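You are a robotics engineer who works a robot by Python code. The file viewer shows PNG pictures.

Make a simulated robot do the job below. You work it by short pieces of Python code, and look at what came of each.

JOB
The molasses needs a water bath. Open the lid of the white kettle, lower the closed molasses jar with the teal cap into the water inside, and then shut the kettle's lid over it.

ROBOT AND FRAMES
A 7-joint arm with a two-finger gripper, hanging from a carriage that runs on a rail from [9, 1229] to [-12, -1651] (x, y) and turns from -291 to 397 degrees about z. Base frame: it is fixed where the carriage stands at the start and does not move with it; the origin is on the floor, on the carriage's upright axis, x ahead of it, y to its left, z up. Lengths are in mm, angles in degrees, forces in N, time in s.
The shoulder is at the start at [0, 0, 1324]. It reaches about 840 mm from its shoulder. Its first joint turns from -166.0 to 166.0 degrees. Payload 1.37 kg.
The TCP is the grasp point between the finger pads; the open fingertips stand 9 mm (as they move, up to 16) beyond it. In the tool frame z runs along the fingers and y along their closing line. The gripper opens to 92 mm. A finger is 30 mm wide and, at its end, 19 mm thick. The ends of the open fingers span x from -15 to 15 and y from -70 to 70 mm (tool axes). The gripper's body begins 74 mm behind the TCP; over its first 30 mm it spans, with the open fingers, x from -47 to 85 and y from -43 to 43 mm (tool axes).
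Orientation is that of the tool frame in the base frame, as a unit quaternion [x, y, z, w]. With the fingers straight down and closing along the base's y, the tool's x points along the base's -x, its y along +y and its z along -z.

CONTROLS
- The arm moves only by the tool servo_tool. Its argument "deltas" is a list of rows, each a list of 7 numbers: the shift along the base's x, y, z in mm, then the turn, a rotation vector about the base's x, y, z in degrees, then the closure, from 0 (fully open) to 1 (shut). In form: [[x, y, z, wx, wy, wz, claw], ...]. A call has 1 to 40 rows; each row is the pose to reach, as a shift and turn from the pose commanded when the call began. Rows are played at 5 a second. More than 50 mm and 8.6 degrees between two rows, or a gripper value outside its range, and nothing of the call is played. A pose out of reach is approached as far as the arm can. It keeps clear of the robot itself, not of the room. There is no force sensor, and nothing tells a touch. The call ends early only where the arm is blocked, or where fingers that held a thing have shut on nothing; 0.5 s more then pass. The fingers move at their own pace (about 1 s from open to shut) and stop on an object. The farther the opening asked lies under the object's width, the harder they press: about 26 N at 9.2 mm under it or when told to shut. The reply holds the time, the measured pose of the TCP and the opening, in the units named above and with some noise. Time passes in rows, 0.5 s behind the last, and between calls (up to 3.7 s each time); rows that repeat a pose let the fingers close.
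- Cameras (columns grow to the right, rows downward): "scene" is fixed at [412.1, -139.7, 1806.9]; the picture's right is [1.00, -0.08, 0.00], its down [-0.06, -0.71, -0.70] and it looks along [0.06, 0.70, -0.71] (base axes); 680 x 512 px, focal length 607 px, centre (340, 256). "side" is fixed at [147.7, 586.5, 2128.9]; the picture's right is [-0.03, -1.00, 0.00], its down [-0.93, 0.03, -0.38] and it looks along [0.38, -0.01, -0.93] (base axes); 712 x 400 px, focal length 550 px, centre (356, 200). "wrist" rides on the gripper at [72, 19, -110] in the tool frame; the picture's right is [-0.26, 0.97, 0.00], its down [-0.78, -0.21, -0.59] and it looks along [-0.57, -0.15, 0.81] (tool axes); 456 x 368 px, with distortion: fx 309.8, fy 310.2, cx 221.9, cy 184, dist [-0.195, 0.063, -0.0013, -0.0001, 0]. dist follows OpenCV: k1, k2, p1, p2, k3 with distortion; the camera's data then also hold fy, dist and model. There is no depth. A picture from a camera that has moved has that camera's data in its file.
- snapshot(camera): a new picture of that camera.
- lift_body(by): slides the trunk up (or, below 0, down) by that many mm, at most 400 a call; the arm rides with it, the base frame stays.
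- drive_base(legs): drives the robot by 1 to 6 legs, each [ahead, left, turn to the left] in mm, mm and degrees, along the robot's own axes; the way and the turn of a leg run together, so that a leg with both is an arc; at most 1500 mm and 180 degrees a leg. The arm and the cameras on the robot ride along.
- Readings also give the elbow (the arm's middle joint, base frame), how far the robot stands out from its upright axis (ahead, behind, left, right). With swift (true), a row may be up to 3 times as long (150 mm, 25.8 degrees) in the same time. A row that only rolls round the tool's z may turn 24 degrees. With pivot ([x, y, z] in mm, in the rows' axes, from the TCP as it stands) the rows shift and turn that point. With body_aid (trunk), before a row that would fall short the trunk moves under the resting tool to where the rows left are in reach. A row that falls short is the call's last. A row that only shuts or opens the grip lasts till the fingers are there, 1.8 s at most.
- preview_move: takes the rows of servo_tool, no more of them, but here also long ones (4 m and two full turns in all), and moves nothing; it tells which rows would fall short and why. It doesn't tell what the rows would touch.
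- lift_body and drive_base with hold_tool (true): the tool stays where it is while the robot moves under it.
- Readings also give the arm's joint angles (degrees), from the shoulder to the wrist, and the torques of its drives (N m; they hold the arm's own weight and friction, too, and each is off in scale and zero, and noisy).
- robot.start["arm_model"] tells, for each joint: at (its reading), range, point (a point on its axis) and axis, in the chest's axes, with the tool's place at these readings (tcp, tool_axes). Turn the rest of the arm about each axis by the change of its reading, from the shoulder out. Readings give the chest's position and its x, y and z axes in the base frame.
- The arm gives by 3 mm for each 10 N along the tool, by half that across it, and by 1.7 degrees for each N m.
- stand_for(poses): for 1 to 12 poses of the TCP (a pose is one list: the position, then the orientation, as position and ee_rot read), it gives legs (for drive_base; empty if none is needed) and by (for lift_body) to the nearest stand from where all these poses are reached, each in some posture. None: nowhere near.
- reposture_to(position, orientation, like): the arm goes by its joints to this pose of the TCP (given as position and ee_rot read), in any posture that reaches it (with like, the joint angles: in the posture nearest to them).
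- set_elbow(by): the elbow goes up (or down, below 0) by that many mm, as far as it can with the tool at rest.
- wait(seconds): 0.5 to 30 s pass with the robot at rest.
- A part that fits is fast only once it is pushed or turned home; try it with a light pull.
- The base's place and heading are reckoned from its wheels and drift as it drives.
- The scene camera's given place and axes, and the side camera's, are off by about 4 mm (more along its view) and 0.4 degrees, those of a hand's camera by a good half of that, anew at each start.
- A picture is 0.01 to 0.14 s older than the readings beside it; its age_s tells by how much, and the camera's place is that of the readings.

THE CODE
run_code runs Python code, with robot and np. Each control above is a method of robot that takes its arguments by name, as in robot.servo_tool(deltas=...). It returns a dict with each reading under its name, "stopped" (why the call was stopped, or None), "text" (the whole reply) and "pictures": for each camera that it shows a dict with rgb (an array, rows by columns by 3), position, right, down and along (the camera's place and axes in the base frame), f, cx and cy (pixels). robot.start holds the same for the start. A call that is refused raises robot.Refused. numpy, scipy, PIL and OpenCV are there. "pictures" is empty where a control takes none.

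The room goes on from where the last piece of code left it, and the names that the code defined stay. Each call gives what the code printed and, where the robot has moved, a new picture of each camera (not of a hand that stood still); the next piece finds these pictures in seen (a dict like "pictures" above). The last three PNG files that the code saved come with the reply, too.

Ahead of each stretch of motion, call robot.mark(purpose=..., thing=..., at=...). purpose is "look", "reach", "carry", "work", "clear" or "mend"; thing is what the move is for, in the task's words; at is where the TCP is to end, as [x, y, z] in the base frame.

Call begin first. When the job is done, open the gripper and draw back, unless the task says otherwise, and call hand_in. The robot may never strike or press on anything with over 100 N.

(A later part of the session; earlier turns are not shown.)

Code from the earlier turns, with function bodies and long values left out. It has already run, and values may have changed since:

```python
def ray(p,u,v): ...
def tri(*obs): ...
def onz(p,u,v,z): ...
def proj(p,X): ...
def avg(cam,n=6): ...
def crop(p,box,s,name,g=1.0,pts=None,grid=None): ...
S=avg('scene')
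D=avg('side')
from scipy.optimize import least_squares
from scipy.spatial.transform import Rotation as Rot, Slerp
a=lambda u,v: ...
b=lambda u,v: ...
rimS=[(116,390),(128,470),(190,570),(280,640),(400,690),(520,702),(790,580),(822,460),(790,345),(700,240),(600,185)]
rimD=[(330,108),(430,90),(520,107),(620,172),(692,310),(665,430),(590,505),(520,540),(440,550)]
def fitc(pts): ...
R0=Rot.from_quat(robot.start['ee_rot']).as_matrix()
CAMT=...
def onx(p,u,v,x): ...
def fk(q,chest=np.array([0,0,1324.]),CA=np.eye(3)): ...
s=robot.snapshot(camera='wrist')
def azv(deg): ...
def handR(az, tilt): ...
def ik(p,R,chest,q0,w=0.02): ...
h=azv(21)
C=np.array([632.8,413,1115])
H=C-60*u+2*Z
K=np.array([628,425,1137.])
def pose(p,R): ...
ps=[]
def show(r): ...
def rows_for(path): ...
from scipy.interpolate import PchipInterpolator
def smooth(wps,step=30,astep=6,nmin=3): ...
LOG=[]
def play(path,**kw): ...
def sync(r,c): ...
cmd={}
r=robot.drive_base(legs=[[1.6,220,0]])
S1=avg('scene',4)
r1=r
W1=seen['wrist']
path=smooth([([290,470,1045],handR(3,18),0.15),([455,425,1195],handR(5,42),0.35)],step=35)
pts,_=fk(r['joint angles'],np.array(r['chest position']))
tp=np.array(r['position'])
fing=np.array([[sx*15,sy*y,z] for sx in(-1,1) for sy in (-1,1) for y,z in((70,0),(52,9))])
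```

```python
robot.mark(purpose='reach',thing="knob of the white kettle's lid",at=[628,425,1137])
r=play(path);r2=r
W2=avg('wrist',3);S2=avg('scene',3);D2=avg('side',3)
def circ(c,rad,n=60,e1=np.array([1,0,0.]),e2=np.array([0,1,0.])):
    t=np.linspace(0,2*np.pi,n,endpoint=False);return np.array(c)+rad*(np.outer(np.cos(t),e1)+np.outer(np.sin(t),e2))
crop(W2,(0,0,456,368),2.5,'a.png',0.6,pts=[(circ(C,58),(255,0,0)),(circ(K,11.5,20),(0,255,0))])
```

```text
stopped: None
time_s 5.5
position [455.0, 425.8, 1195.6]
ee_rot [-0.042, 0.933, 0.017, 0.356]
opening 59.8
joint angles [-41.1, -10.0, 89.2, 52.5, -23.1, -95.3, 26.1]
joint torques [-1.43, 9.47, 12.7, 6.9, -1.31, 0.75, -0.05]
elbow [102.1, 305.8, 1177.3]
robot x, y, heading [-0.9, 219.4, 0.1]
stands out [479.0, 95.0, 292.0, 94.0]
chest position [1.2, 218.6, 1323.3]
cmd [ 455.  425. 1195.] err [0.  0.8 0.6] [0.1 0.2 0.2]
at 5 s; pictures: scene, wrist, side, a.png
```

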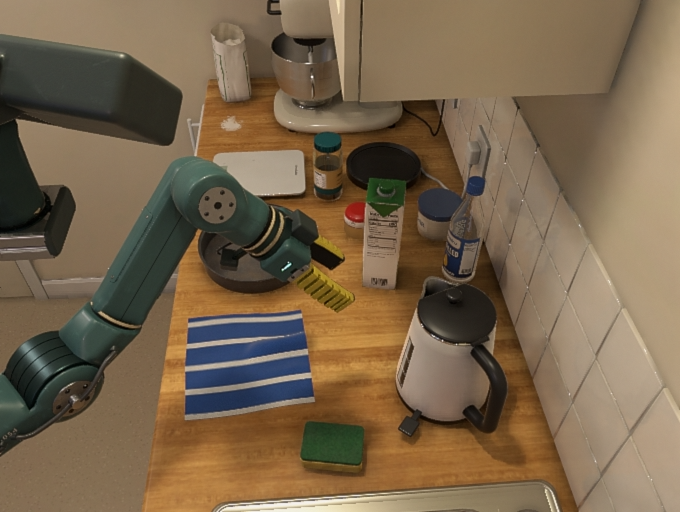

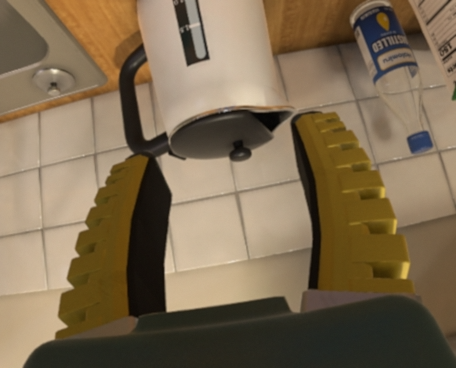

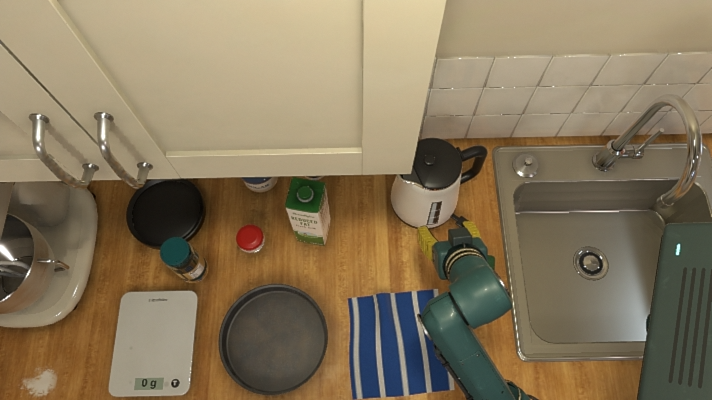

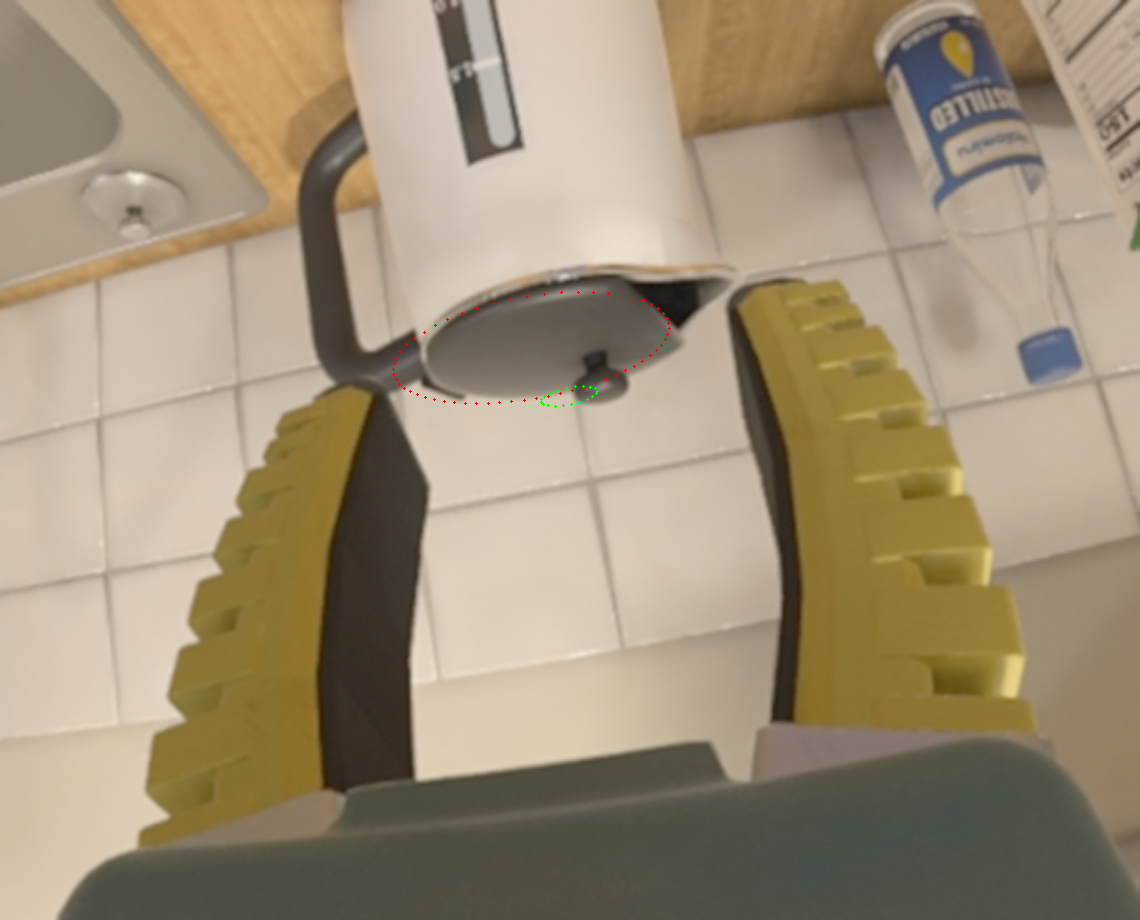

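```python
crop(W2,(150,30,310,175),7,'a.png',0.55)
crop(S2,(265,215,375,325),9,'b.png',0.6)
crop(D2,(405,200,505,290),9,'c.png',0.6)
for n,q in dict(Rpad_tip=(728,300),Rin_tip=(738,305),Rout_tip=(838,281),Rj2=(788,445),Rj1=(803,580),Rbase=(795,722),Rpadbase=(772,720),Rout2=(947,428),Rout1=(1015,590),Lpad_tip=(385,393),Lpad_tip_y=(372,398),Lout_tip=(280,414),Lj2=(330,550),Lj1=(318,680),Lbase=(324,788),Lout2=(214,548),Lout1=(150,735)).items():
    print(n,onx(CAMT,q[0]/2.5,q[1]/2.5,15))
print([onx(CAMT,q[0]/2.5,q[1]/2.5,-15) for q in [(429,487),(416,585),(409,685),(414,778)]])
```

```text
Rpad_tip [15.  32.3  4.2]
Rin_tip [15.  33.5  1.7]
Rout_tip [15.  49.9  2.2]
Rj2 [ 15.   32.  -36.3]
Rj1 [ 15.   28.4 -57.7]
Rbase [ 15.   24.1 -73.2]
Rpadbase [ 15.   22.2 -72.6]
Rout2 [ 15.   50.1 -39.6]
Rout1 [ 15.   46.6 -64.5]
Lpad_tip [ 15.  -26.2   0.6]
Lpad_tip_y [ 15.  -28.4  -0. ]
Lout_tip [ 15.  -47.1   2.8]
Lj2 [ 15.  -26.5 -38. ]
Lj1 [ 15.  -22.7 -59.5]
Lbase [ 15.  -18.8 -72.9]
Lout2 [ 15.  -46.7 -32.3]
Lout1 [ 15.  -43.1 -64.1]
[array([-15. , -31.4,  13.7]), array([-15. , -30. , -14.6]), array([-15. , -27.9, -36.7]), array([-15. , -24.8, -53.3])]
at 5 s; pictures: a.png, b.png, c.png
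```

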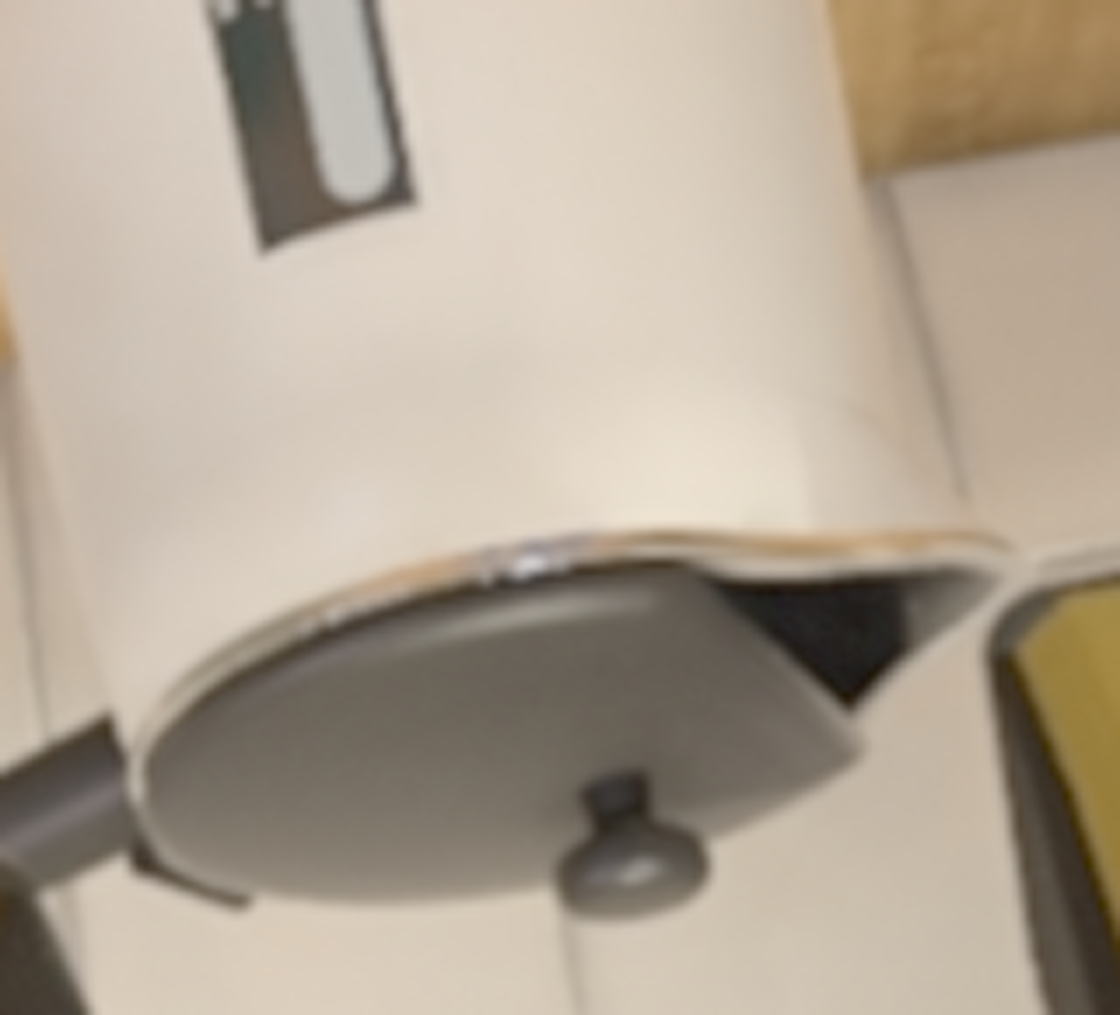

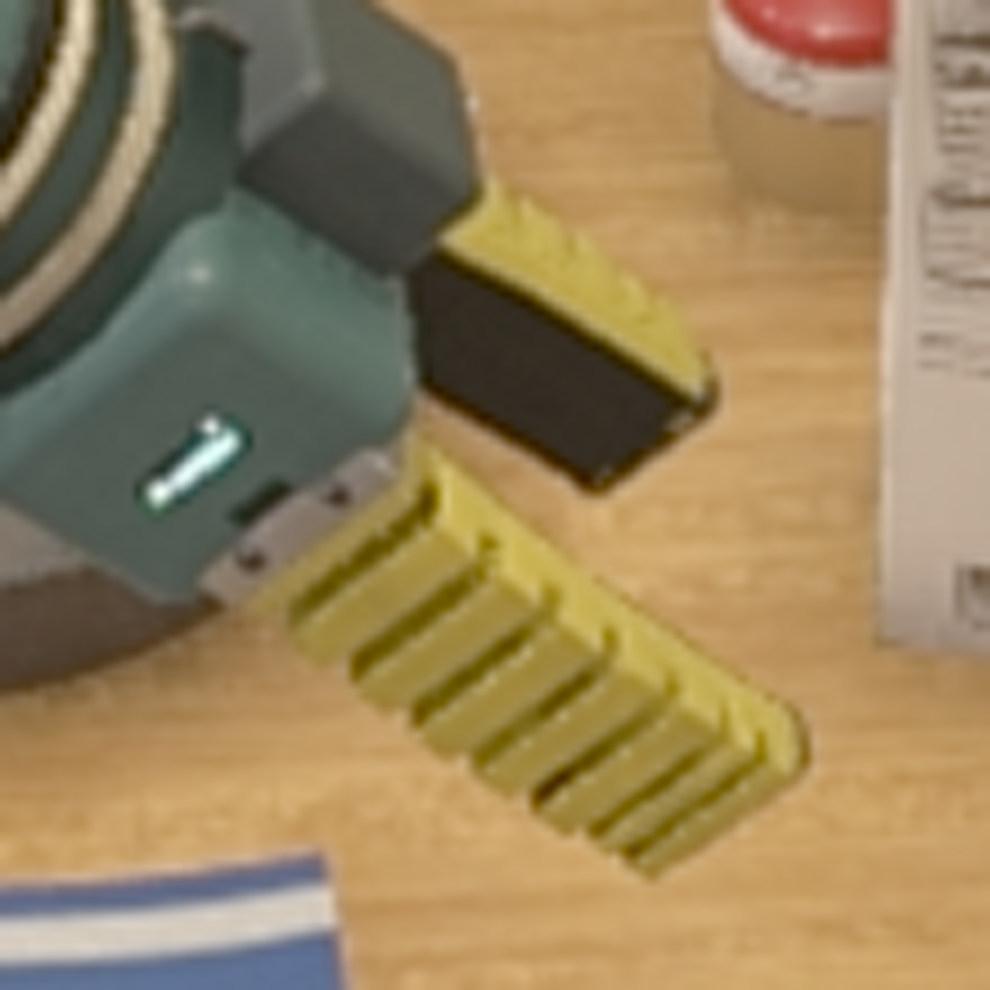

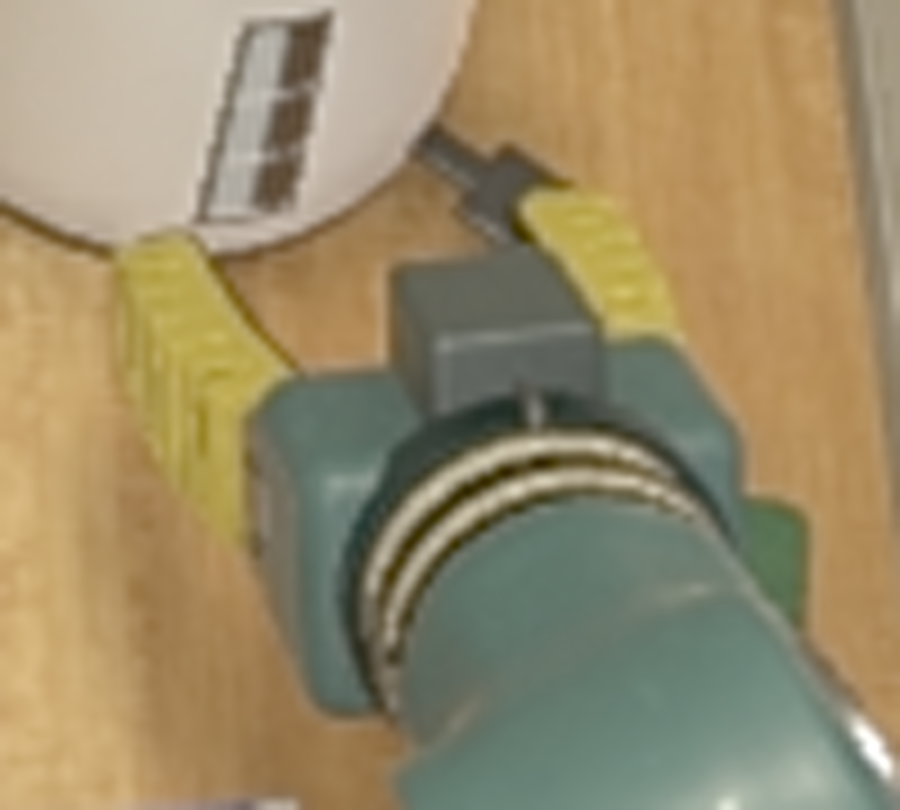

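```python
def adj(p,x):
    q=dict(p);Rm=Rot.from_rotvec(np.radians(x[3:6])).as_matrix()
    q['position']=np.array(p['position'])+x[:3]
    for k in('right','down','along'):q[k]=Rm@np.array(p[k])
    return q
ca,sa=np.cos(np.radians(15)),np.sin(np.radians(15))
print(Rot.from_quat(r2['ee_rot']).as_matrix().T@np.array([W2['right'],W2['down'],W2['along']]).T*100, Rot.from_quat(r2['ee_rot']).as_matrix().T@(W2['position']-r2['position']))
tl=np.radians(36.0)
CAMT.update(position=np.array([71.7,19.2,-110]),right=np.array([-sa,ca,0]),along=np.array([-np.sin(tl)*ca,-np.sin(tl)*sa,np.cos(tl)]),down=np.array([-np.cos(tl)*ca,-np.cos(tl)*sa,-np.sin(tl)]))
def toolpose(W):
    A=np.array([W['right'],W['down'],W['along']]).T;B=np.array([CAMT['right'],CAMT['down'],CAMT['along']]).T
    R=Rot.from_matrix(A@B.T).as_matrix();return np.array(W['position'])-R@CAMT['position'],R
def wcam(T,xm,rgb=None):
    c=adj(CAMT,xm);p,R=T;q=dict(c);q['position']=p+R@c['position']
    for k in('right','down','along'):q[k]=R@c[k]
    q['rgb']=rgb;return q
def meanT(*Ts):return np.mean([t[0] for t in Ts],0),Rot.from_matrix([t[1] for t in Ts]).mean().as_matrix()
rT=lambda r:(np.array(r['position']),Rot.from_quat(r['ee_rot']).as_matrix())
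TP={1:meanT(rT(r1),toolpose(W1)),2:meanT(rT(r2),toolpose(W2),(cmd['p'],cmd['R']))}
STAND={1:0,2:0}
px=lambda x0,y0,s:(lambda u,v:(x0+u/s,y0+v/s))
w7=px(150,30,7);s9=px(405,265,9);d9=px(385,128,9);w25=px(0,0,2.5);s2=px(265,215,9);d2=px(405,200,9);s1=px(20,200,6)
FE={'g1':[(2,w7(262,252)),('D',d9(514,658)),('S',s9(82,737))],
'g2':[(2,w7(417,203)),('D',d9(425,668)),('S',s9(42,640))],
'knob':[(2,w7(634,868)),('D',d9(403,288)),('S',s9(443,266))],
'cutn':[(2,w7(685,568)),('D',d9(350,525)),('S',s9(135,315))],
'cutf':[(2,w7(865,748)),('S',s9(535,170))],
'hf':[(2,w7(243,895)),('D',d9(652,180)),('S',s9(750,652))],
'hn':[(2,w7(138,855)),('S',s9(603,718))],
'bot':[(2,w25(1050,355)),('S',(476,185.5))],
'cloth':[(1,(137,224)),('S',(186,418)),('D',(454,396))],
'jar':[('S',(290+302/8,120+155/8)),('D',(140+313/9,220+283/9))],
'milk':[('S',(300+259/3,187)),('D',(220+427/5,120+361/5))]}
# tool-frame points: (pose,cam,pixel,xyz,sigma px)
TF=[(2,'S',s2(712,408),(-15,29.9,13),1),(2,'S',s2(597,492),(15,29.9,13),1),(2,'S',s2(650,880),(15,-48.5,11),1),(2,'S',s2(783,783),(-15,-48.5,11),1),
(2,'D',d2(197,232),(-15,29.9,13),1),(2,'D',d2(115,250),(-15,48.5,11),1),(2,'D',d2(515,198),(-15,-29.9,13),1),(2,'D',d2(610,192),(-15,-48.5,11),1),
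(1,'S',s1(540,1050),(15,-69,0),1.5),(1,'S',s1(664,1038),(-15,-69,0),1.5)]
SYM=[(w25(738,305),w25(372,398)),(w25(788,445),w25(330,550)),(w25(803,580),w25(318,680)),(w25(795,722),w25(324,788)),((349,110),(104,171))]
CIRC=[('S',[s9(*q) for q in rimS]),('D',[d9(*q) for q in rimD]),(2,[w7(*q) for q in [(145,775),(190,700),(300,640),(450,593),(600,568)]])]
def BA():
    names=list(FE);ids=list(TP);ns=max(STAND.values())+1
    def unpack(x):
        cams={'S':adj(S,x[:6]),'D':adj(D,x[6:12])};xm=x[12:18];k=18;Ts={}
        st=x[k:k+3*ns].reshape(-1,3);k+=3*ns
        for i in ids:
            Ts[i]=(TP[i][0]+x[k:k+3]+st[STAND[i]],Rot.from_rotvec(np.radians(x[k+3:k+6])).as_matrix()@TP[i][1]);cams[i]=wcam(Ts[i],xm);k+=6
        return cams,Ts,xm,x[k:k+4],dict(zip(names,x[k+4:].reshape(-1,3))),k
    sig=np.r_[[5]*3,[.4]*3,[5]*3,[.4]*3,[2.4]*3,[.25]*3,[.01]*3,[1.5,3,.5]*(ns-1),([.6]*3+[.15]*3)*len(ids)]
    def res(x):
        cams,Ts,xm,c,X,k=unpack(x);o=[x[:k]/sig]
        for n in names:
            for cam,q in FE[n]:o.append((proj(cams[cam],X[n])[0]-q)/(0.5 if cam in('S','D') else 1.0))
        for i,cam,q,t,sg in TF:o.append((proj(cams[cam],Ts[i][0]+Ts[i][1]@np.array(t))[0]-q)/sg)
        cm=adj(CAMT,xm)
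        for qa,qb in SYM:
            A=onx(cm,*qa,15);B=onx(cm,*qb,15);o.append([(A[1]+B[1])/1.0])
        for cam,qs in CIRC:o.append([(np.linalg.norm(onz(cams[cam],*q,c[2])[:2]-c[:2])-c[3])/1.0 for q in qs])
        return np.concatenate(o)
    c0={'S':S,'D':D,**{i:wcam(TP[i],np.zeros(6)) for i in ids}}
    x0=np.r_[np.zeros(len(sig)),C,58,np.concatenate([tri(*[(c0[c],*q) for c,q in FE[n]])[0] for n in names])]
    rr=least_squares(res,x0,loss='soft_l1');cams,Ts,xm,c,X,k=unpack(rr.x)
    print('cam',rr.x[:k].round(2).tolist(),'rms',np.sqrt(np.mean(rr.fun**2)));print('circle',c)
    for n in names:print(n,X[n],[(cam,(proj(cams[cam],X[n])[0]-q)) for cam,q in FE[n]])
    return cams,xm,c,X
cams,XM,CC,X=BA()
```

```text
[[-25.9 -78.1 -56.9]
 [ 96.6 -20.8 -15.4]
 [  0.2 -58.9  80.8]] [  69.7   20.8 -109.1]
cam [7.65, -1.18, 8.03, 0.03, 0.2, -0.09, -1.42, 4.9, -14.84, 0.15, -0.36, -0.04, -0.08, -3.38, 1.74, 0.0, 0.04, -0.06, -0.0, -0.0, 0.0, -0.01, 0.04, 0.01, 0.0, -0.0, 0.0, -0.03, -0.07, 0.0, -0.02, 0.01, 0.0] rms 0.7787354852668068
circle [ 639.7  422.7 1106.7   58.4]
g1 [ 576.1  401.8 1053.8] [(2, array([ 0. , -0.4])), ('D', array([0.4, 0.3])), ('S', array([ 0.3, -0.3]))]
g2 [ 573.2  423.1 1053.7] [(2, array([-0.3, -0.4])), ('D', array([0.2, 0.8])), ('S', array([ 0.6, -0.5]))]
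knob [ 634.5  434.2 1131.7] [(2, array([-0.1,  0.8])), ('D', array([-0.5, -0. ])), ('S', array([-0.1,  0.3]))]
cutn [ 587.7  447.7 1108. ] [(2, array([-0.2,  1. ])), ('D', array([-0.9,  0.1])), ('S', array([-0.1,  0.3]))]
cutf [ 662.6  474.8 1108.8] [(2, array([-0.6, -0.4])), ('S', array([ 0. , -0.2]))]
hf [ 673.2  369.7 1108.7] [(2, array([ 0.1, -0.6])), ('D', array([ 0.2, -0.7])), ('S', array([-0.2, -0. ]))]
hn [ 646.9  358.7 1108.7] [(2, array([0.3, 0.2])), ('S', array([-0. ,  0.1]))]
bot [ 727.8  683.7 1132.1] [(2, array([-0.2, -0.1])), ('S', array([-0. , -0.1]))]
cloth [203.6 391.3 912.7] [(1, array([0.1, 0. ])), ('S', array([-0.8,  0.1])), ('D', array([-0.2, -1.8]))]
jar [ 480.1  946.  1064.4] [('S', array([ 0., -0.])), ('D', array([0., 0.]))]
milk [ 566.3  679.5 1143.4] [('S', array([ 0.2, -0.1])), ('D', array([0. , 0.2]))]
at 5 s; pictures: none, as the robot has not moved
```

```python
K=X['knob'].copy();Rg=handR(8,47);off=np.array([6.5,0,5.])
G=K-Rg@off
robot.mark(purpose='reach',thing="knob of the white kettle's lid",at=G.tolist())
path=smooth([(G-48*Rg[:,2],Rg,0.42)],step=28)
r=play(path);r3=r
W3=avg('wrist',3);S3=avg('scene',3);D3=avg('side',3)
TP[3]=meanT(rT(r3),toolpose(W3),(cmd['p'],cmd['R']));STAND[3]=0
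c3=wcam(TP[3],XM,W3['rgb'])
crop(c3,(80,20,380,260),4,'a.png',0.6,pts=[(circ(CC[:3],CC[3]),(255,0,0)),(circ(K,11.5,20),(0,255,0))])
crop(S3,(365,225,505,365),7,'b.png',0.6)
crop(D3,(385,128,495,238),9,'c.png',0.6)
```

```text
stopped: None
time_s 7.4
position [600.6, 430.4, 1173.0]
ee_rot [-0.065, 0.915, 0.028, 0.397]
opening 53.2
joint angles [-30.2, 19.2, 67.5, 31.6, -16.6, -74.4, 20.1]
joint torques [-1.05, 14.66, 13.88, 7.98, -1.36, 0.97, -0.12]
elbow [182.7, 323.6, 1202.1]
robot x, y, heading [-0.9, 219.4, 0.1]
stands out [627.0, 94.0, 285.0, 94.0]
chest position [1.2, 218.5, 1323.3]
cmd [ 600.5  429.4 1172.6] err [0.1 1.  0.4] [-0.   0.1  0.1]
at 7 s; pictures: scene, wrist, side, a.png, b.png, c.png
```

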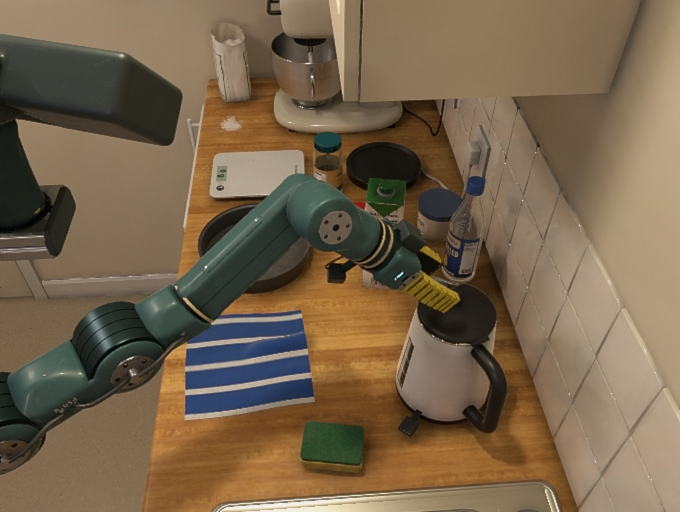

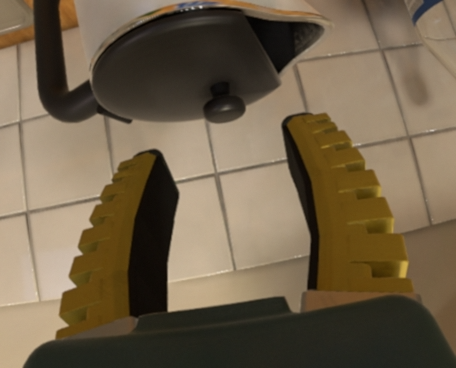

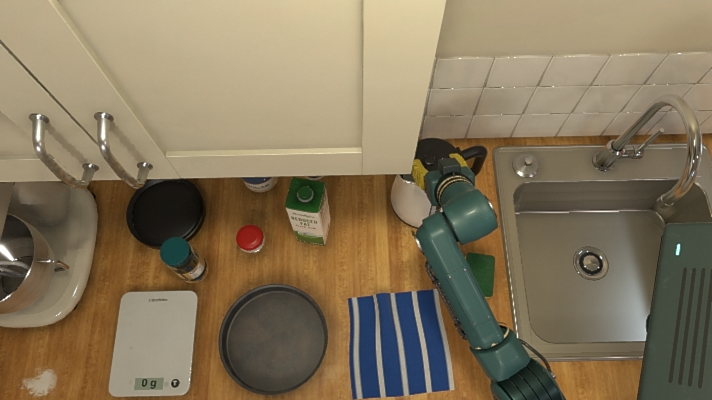

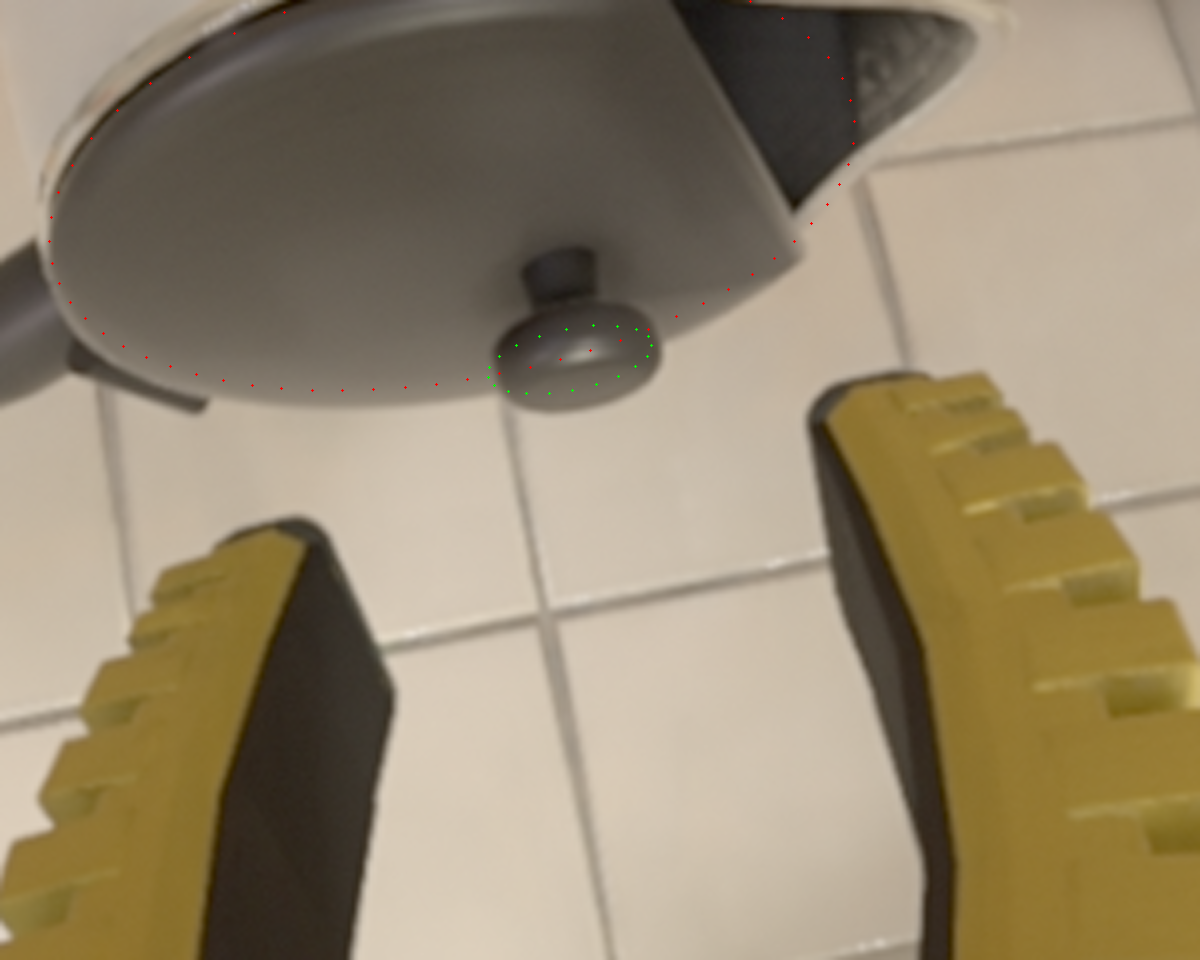

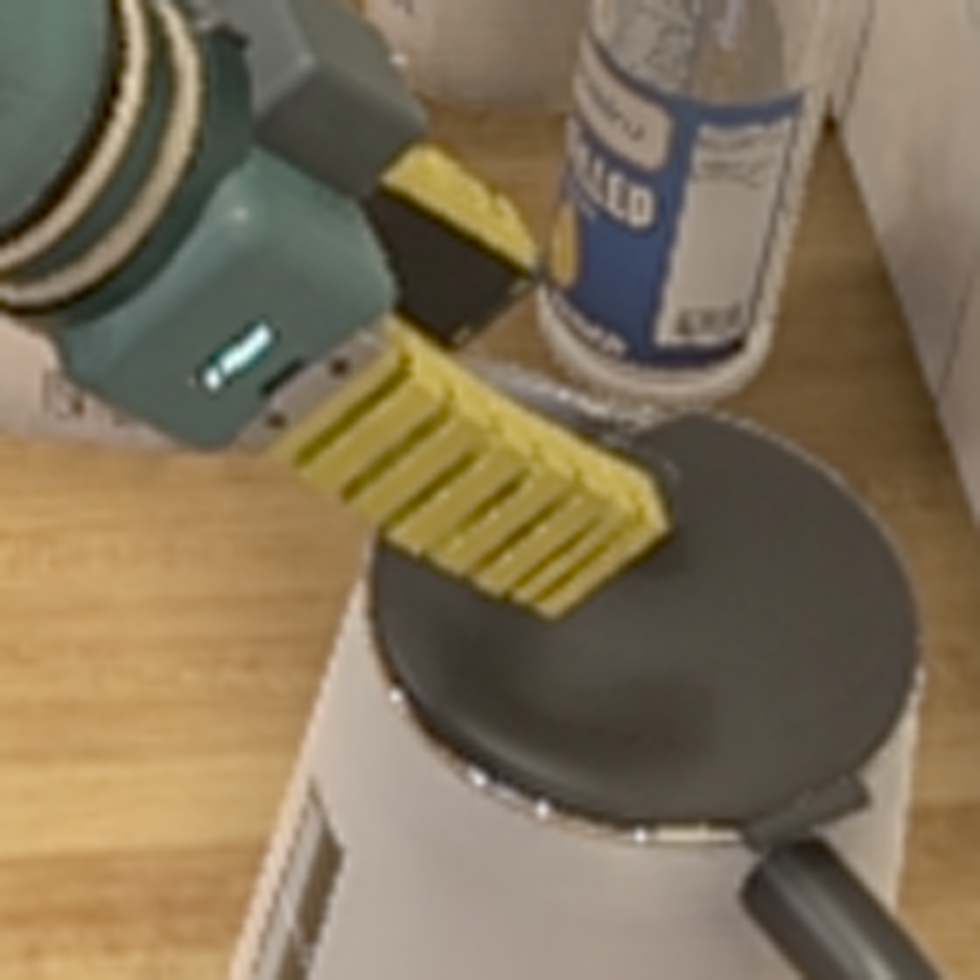

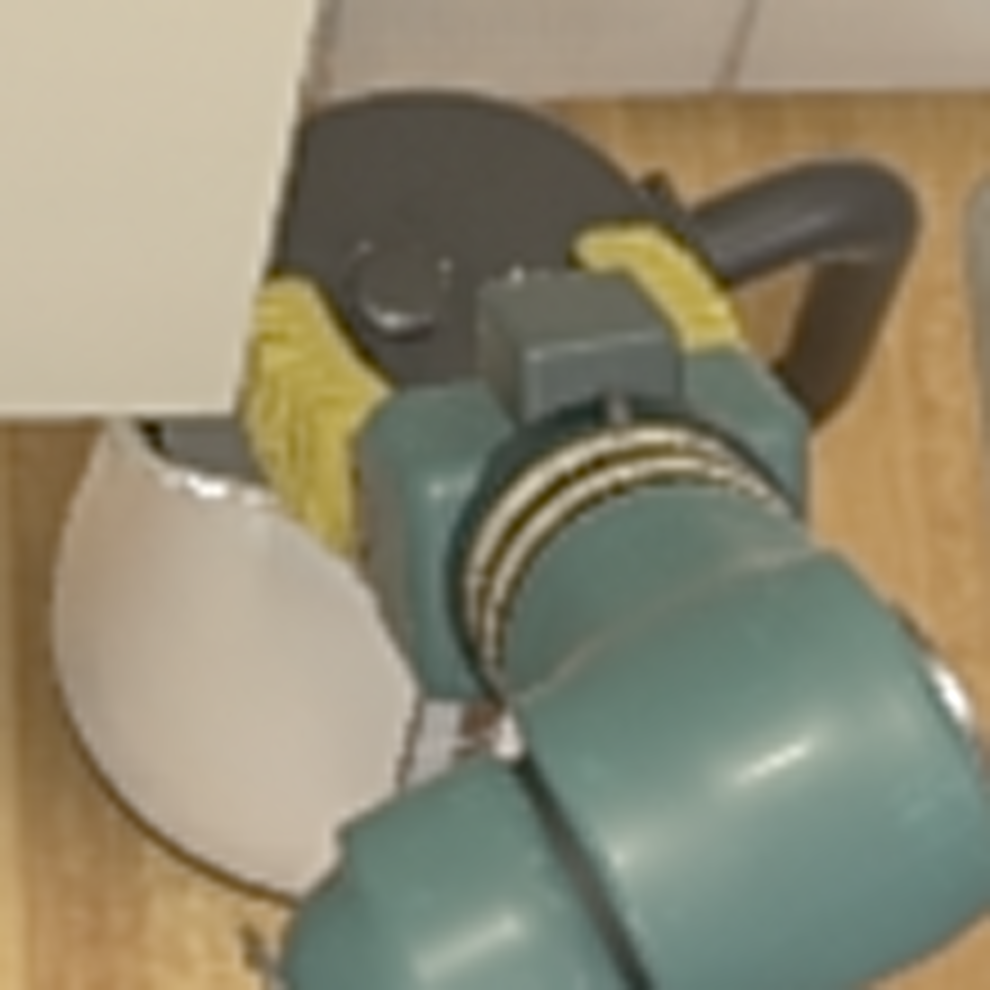

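```python
w4=px(80,20,4);s3=px(365,225,7)
FE['knob'].append((3,w4(577,355)));FE['cutf'].append((3,w4(803,250)));FE['hf'].append((3,w4(203,400)));FE['hn'].append((3,w4(78,355)))
FE['stem']=[(3,w4(559,263)),(2,w7(615,787))]
TF+=[(3,'S',s3(538,277),(-15,26.6,13),1),(3,'S',s3(455,350),(15,26.6,13),1),(3,'S',s3(553,618),(15,-45.5,13),1),(3,'S',s3(668,528),(-15,-45.5,13),1),
(3,'D',d9(320,280),(-15,26.6,13),1),(3,'D',d9(570,235),(-15,-26.6,13),1),(3,'D',d9(658,226),(-15,-45.5,13),1)]
SYM+=[(w4(826,420),w4(306,543)),(w4(922,640),w4(222,790))]
CIRC.append((3,[w4(*q) for q in [(48,235),(70,160),(130,88),(200,40),(270,5)]]))
cams,XM,CC,X=BA()
K=X['knob'].copy();H=(X['hf']+X['hn'])/2
ang=lambda v:np.degrees(np.arctan2(v[1],v[0]))
print(ang(X['hf']-X['hn']),ang(X['cutf']-X['cutn']),ang(K-H)-90,ang(CC[:3]-H)-90,H)
h=azv(20.5);u=azv(110.5)
G=K-Rg@off
def arc(a,c,G0=None,R0_=None):
    Q=Rot.from_rotvec(h*np.radians(a)).as_matrix();return (H+Q@((G if G0 is None else G0)-H),Q@(Rg if R0_ is None else R0_),c)
print(robot.preview_move(deltas=rows_for([arc(a,.9) for a in range(0,116,5)]))['text'])
```

```text
cam [7.6, -0.09, 8.75, -0.04, 0.15, -0.02, -1.44, 5.13, -13.57, 0.18, -0.31, 0.07, -0.78, -3.6, 4.15, -0.11, 0.06, -0.03, -0.0, -0.0, 0.0, 0.0, -0.01, 0.01, -0.0, -0.0, 0.0, -0.18, 0.35, 0.0, 0.01, -0.01, 0.07, 0.13, -0.42, -0.01, 0.0, 0.03, -0.05] rms 0.7651459981356725
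circle [ 639.8  424.  1106.1   58.5]
g1 [ 576.3  403.  1053.4] [(2, array([-0.1, -0.6])), ('D', array([0.4, 0.3])), ('S', array([ 0.4, -0.4]))]
g2 [ 573.4  424.3 1053.3] [(2, array([-0.3, -0.5])), ('D', array([0.2, 0.7])), ('S', array([ 0.7, -0.6]))]
knob [ 634.7  435.3 1130.7] [(2, array([-0.1,  0.7])), ('D', array([-0.4,  0.1])), ('S', array([-0.1,  0.6])), (3, array([0.2, 0.2]))]
cutn [ 587.7  448.7 1107.6] [(2, array([-0.1,  1. ])), ('D', array([-0.8,  0.1])), ('S', array([-0.1,  0.4]))]
cutf [ 662.7  476.2 1108.6] [(2, array([-0.2, -0.1])), ('S', array([ 0. , -0.4])), (3, array([-0.3, -0.2]))]
hf [ 673.7  371.4 1108.5] [(2, array([ 0.3, -0. ])), ('D', array([ 0.1, -0.8])), ('S', array([-0.1, -0.4])), (3, array([-0.9, -0.7]))]
hn [ 647.4  360.3 1108. ] [(2, array([0.4, 0.4])), ('S', array([ 0., -0.])), (3, array([-0.2, -0.3]))]
bot [ 727.4  684.2 1132.1] [(2, array([0.2, 0.1])), ('S', array([0. , 0.1]))]
cloth [203.3 391.9 911.2] [(1, array([0. , 0.1])), ('S', array([-0.9,  0.2])), ('D', array([-0.3, -1.8]))]
jar [ 479.6  948.4 1062.6] [('S', array([ 0., -0.])), ('D', array([0., 0.]))]
milk [ 566.1  681.1 1142.5] [('S', array([ 0.2, -0.1])), ('D', array([0. , 0.3]))]
stem [ 630.7  435.2 1118.5] [(3, array([-0., -0.])), (2, array([0.1, 0. ]))]
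22.912905335060497 20.144241694177524 20.43372659755974 19.677814222651506 [ 660.6  365.8 1108.3]
would fall short: row 24 (row 24: the arm is stretched; short by 3.0 mm and 2.0 degrees; the last pose is in reach with the trunk moved by -50.0 mm; with body_aid the robot looks for a place from which the rows are in reach)
at 7 s; pictures: scene, wrist, side
```

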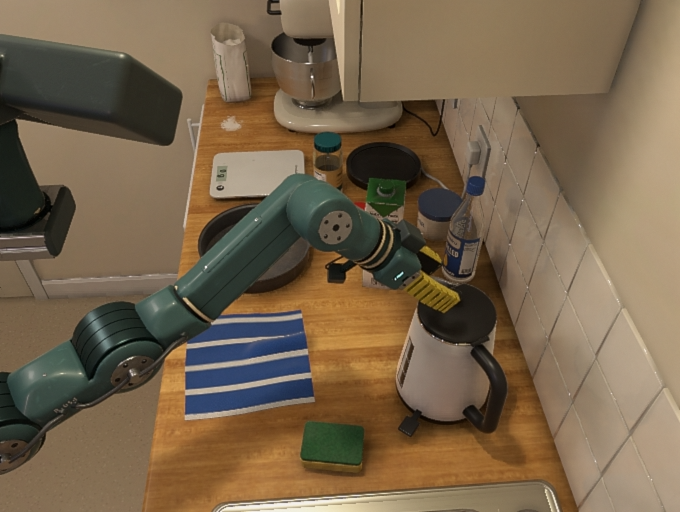

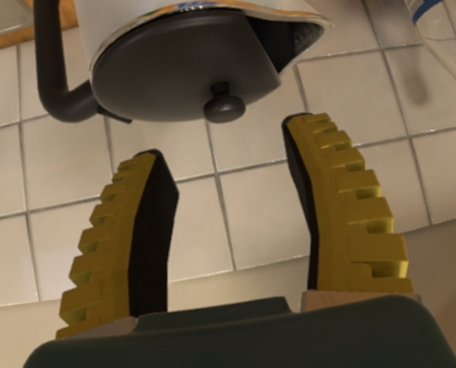

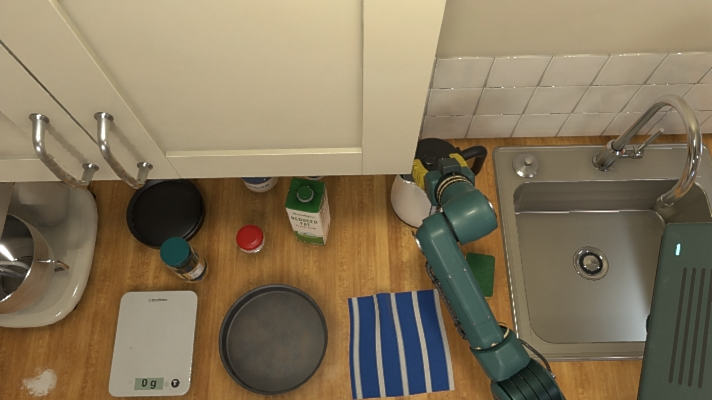

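```python
cmd['p']=cmd['p']+np.array([0,0.6,0.3])
Rg=handR(9,48);G=K-Rg@off
robot.mark(purpose='reach',thing="knob of the white kettle's lid",at=G.tolist())
path=smooth([(G,Rg,0.55)],step=14)+[(G,Rg,0.86)]
r=play(path);r4=r
W4=avg('wrist',2);S4=avg('scene',3)
crop(W4,(80,20,380,280),4,'a.png',0.6)
crop(S4,(385,245,525,385),7,'b.png',0.6)
```

```text
stopped: None
time_s 9.9
position [636.6, 436.1, 1140.2]
ee_rot [-0.071, 0.911, 0.034, 0.406]
opening 20.0
joint angles [-28.6, 25.3, 58.5, 27.0, -15.9, -65.4, 20.3]
joint torques [2.04, 16.11, 13.27, 7.79, -1.99, 0.77, -0.18]
elbow [199.0, 323.2, 1201.4]
robot x, y, heading [-0.9, 219.5, 0.1]
stands out [660.0, 94.0, 290.0, 94.0]
chest position [1.1, 218.9, 1323.3]
cmd [ 635.3  435.4 1138.9] err [1.3 0.7 1.3] [ 0.3 -0.   0. ]
at 10 s; pictures: scene, wrist, side, a.png, b.png
```

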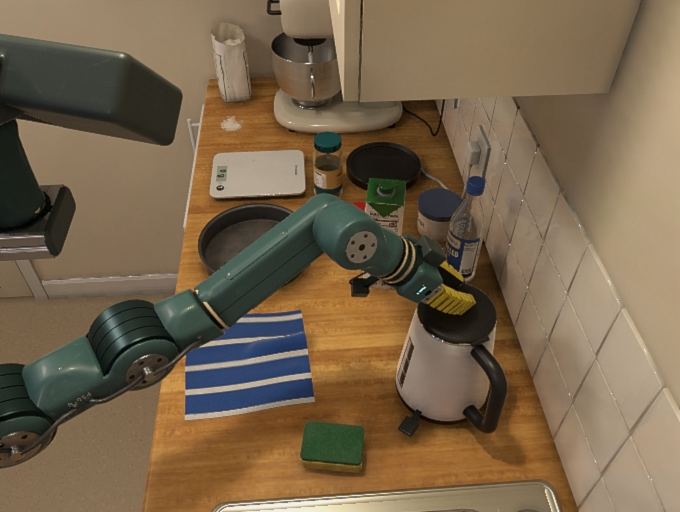

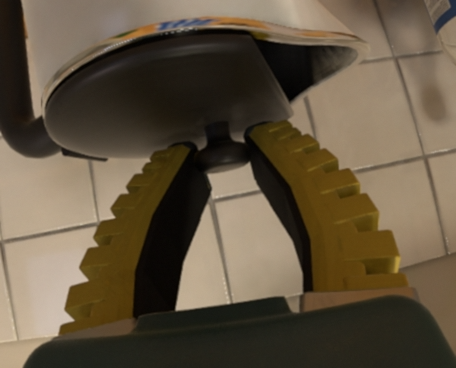

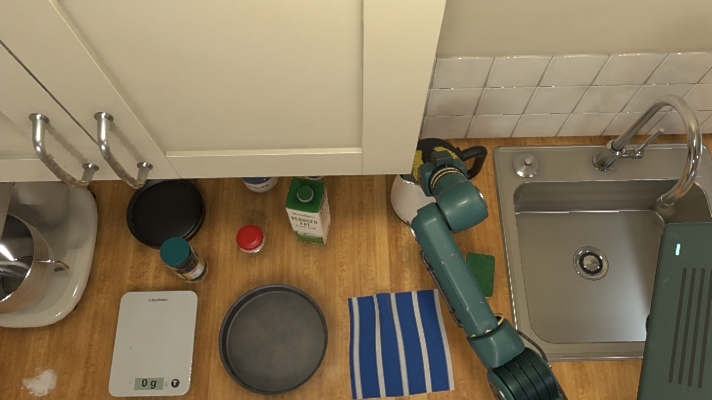

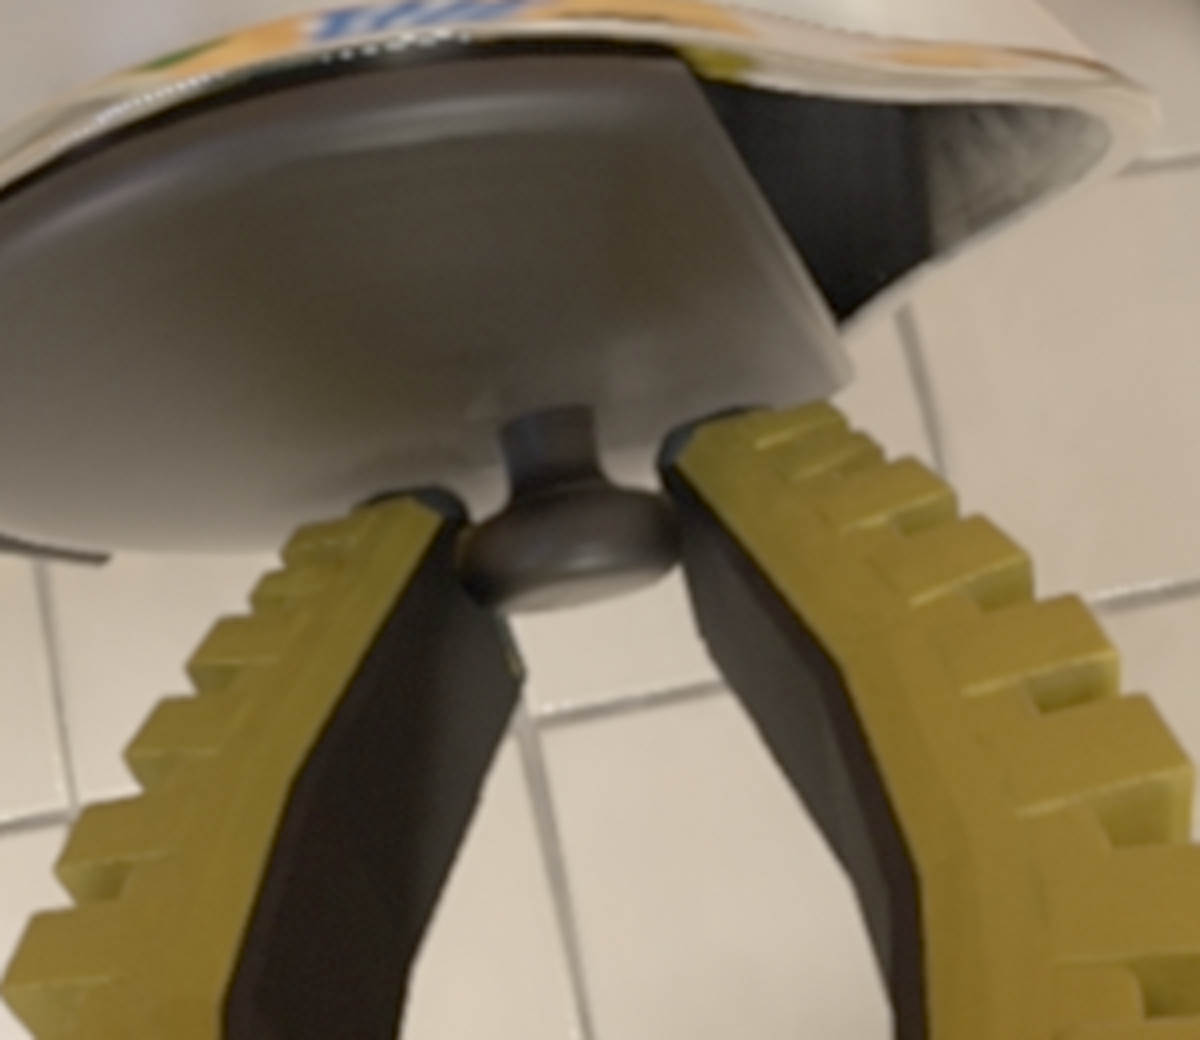

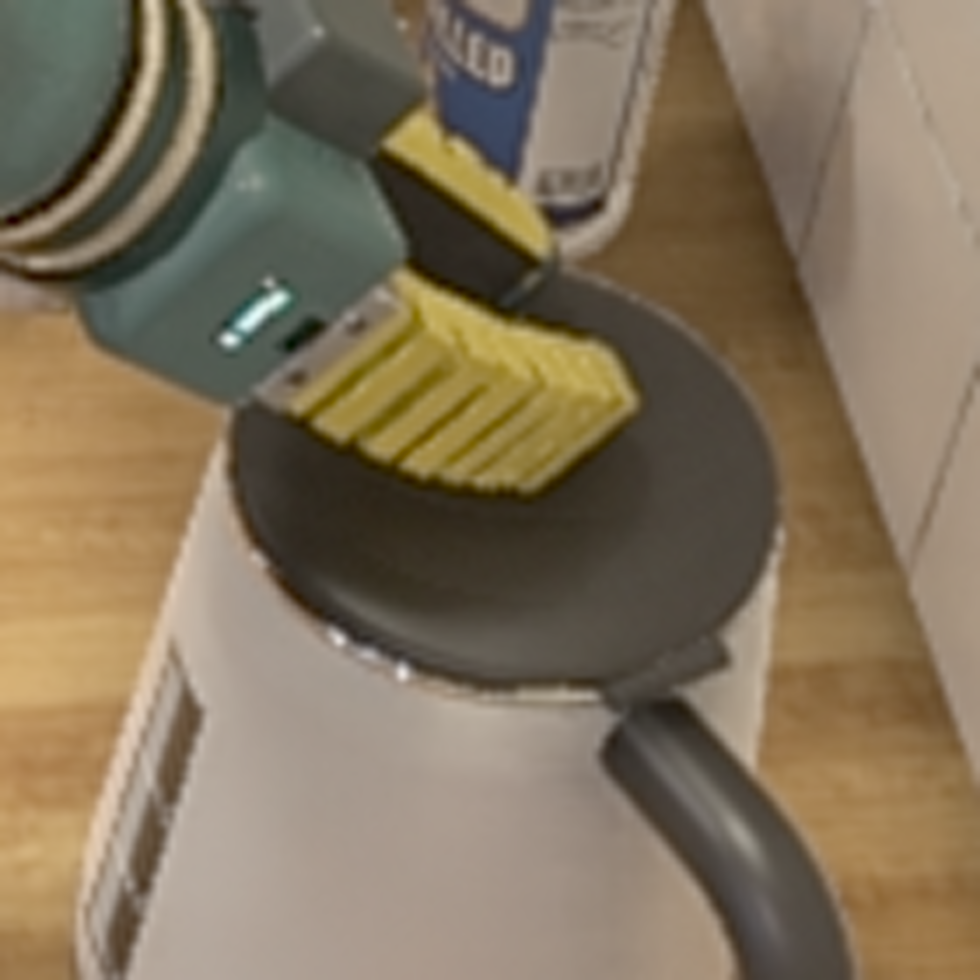

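```python
robot.mark(purpose='work',thing="lid of the white kettle",at=arc(95,0)[0].tolist())
angs=[1.5,4,8,13,19,25,31,37,43,49,55,61,67,72,76,79,80]
r=play([arc(a,0.87) for a in angs]);r5=r
W5=avg('wrist',2);S5=avg('scene',3);D5=avg('side',3)
crop(W5,(80,20,380,280),4,'a.png',0.6)
crop(S5,(385,245,545,445),6,'b.png',0.6)
crop(D5,(385,108,505,238),8,'c.png',0.6)
```

```text
stopped: None
time_s 13.7
position [667.4, 348.9, 1186.7]
ee_rot [0.195, 0.771, 0.588, 0.148]
opening 19.5
joint angles [3.5, 42.2, 44.9, 21.8, 66.5, -72.7, 26.0]
joint torques [0.67, 19.8, 14.79, 8.74, 0.74, 1.08, 0.05]
elbow [262.3, 205.9, 1237.6]
robot x, y, heading [-0.9, 219.5, 0.1]
stands out [690.0, 94.0, 157.0, 112.0]
chest position [1.0, 218.7, 1323.3]
cmd [ 667.3  349.9 1186.5] err [ 0.1 -1.   0.2] [-0.2  0.   0.2]
at 14 s; pictures: scene, wrist, side, a.png, b.png, c.png
```

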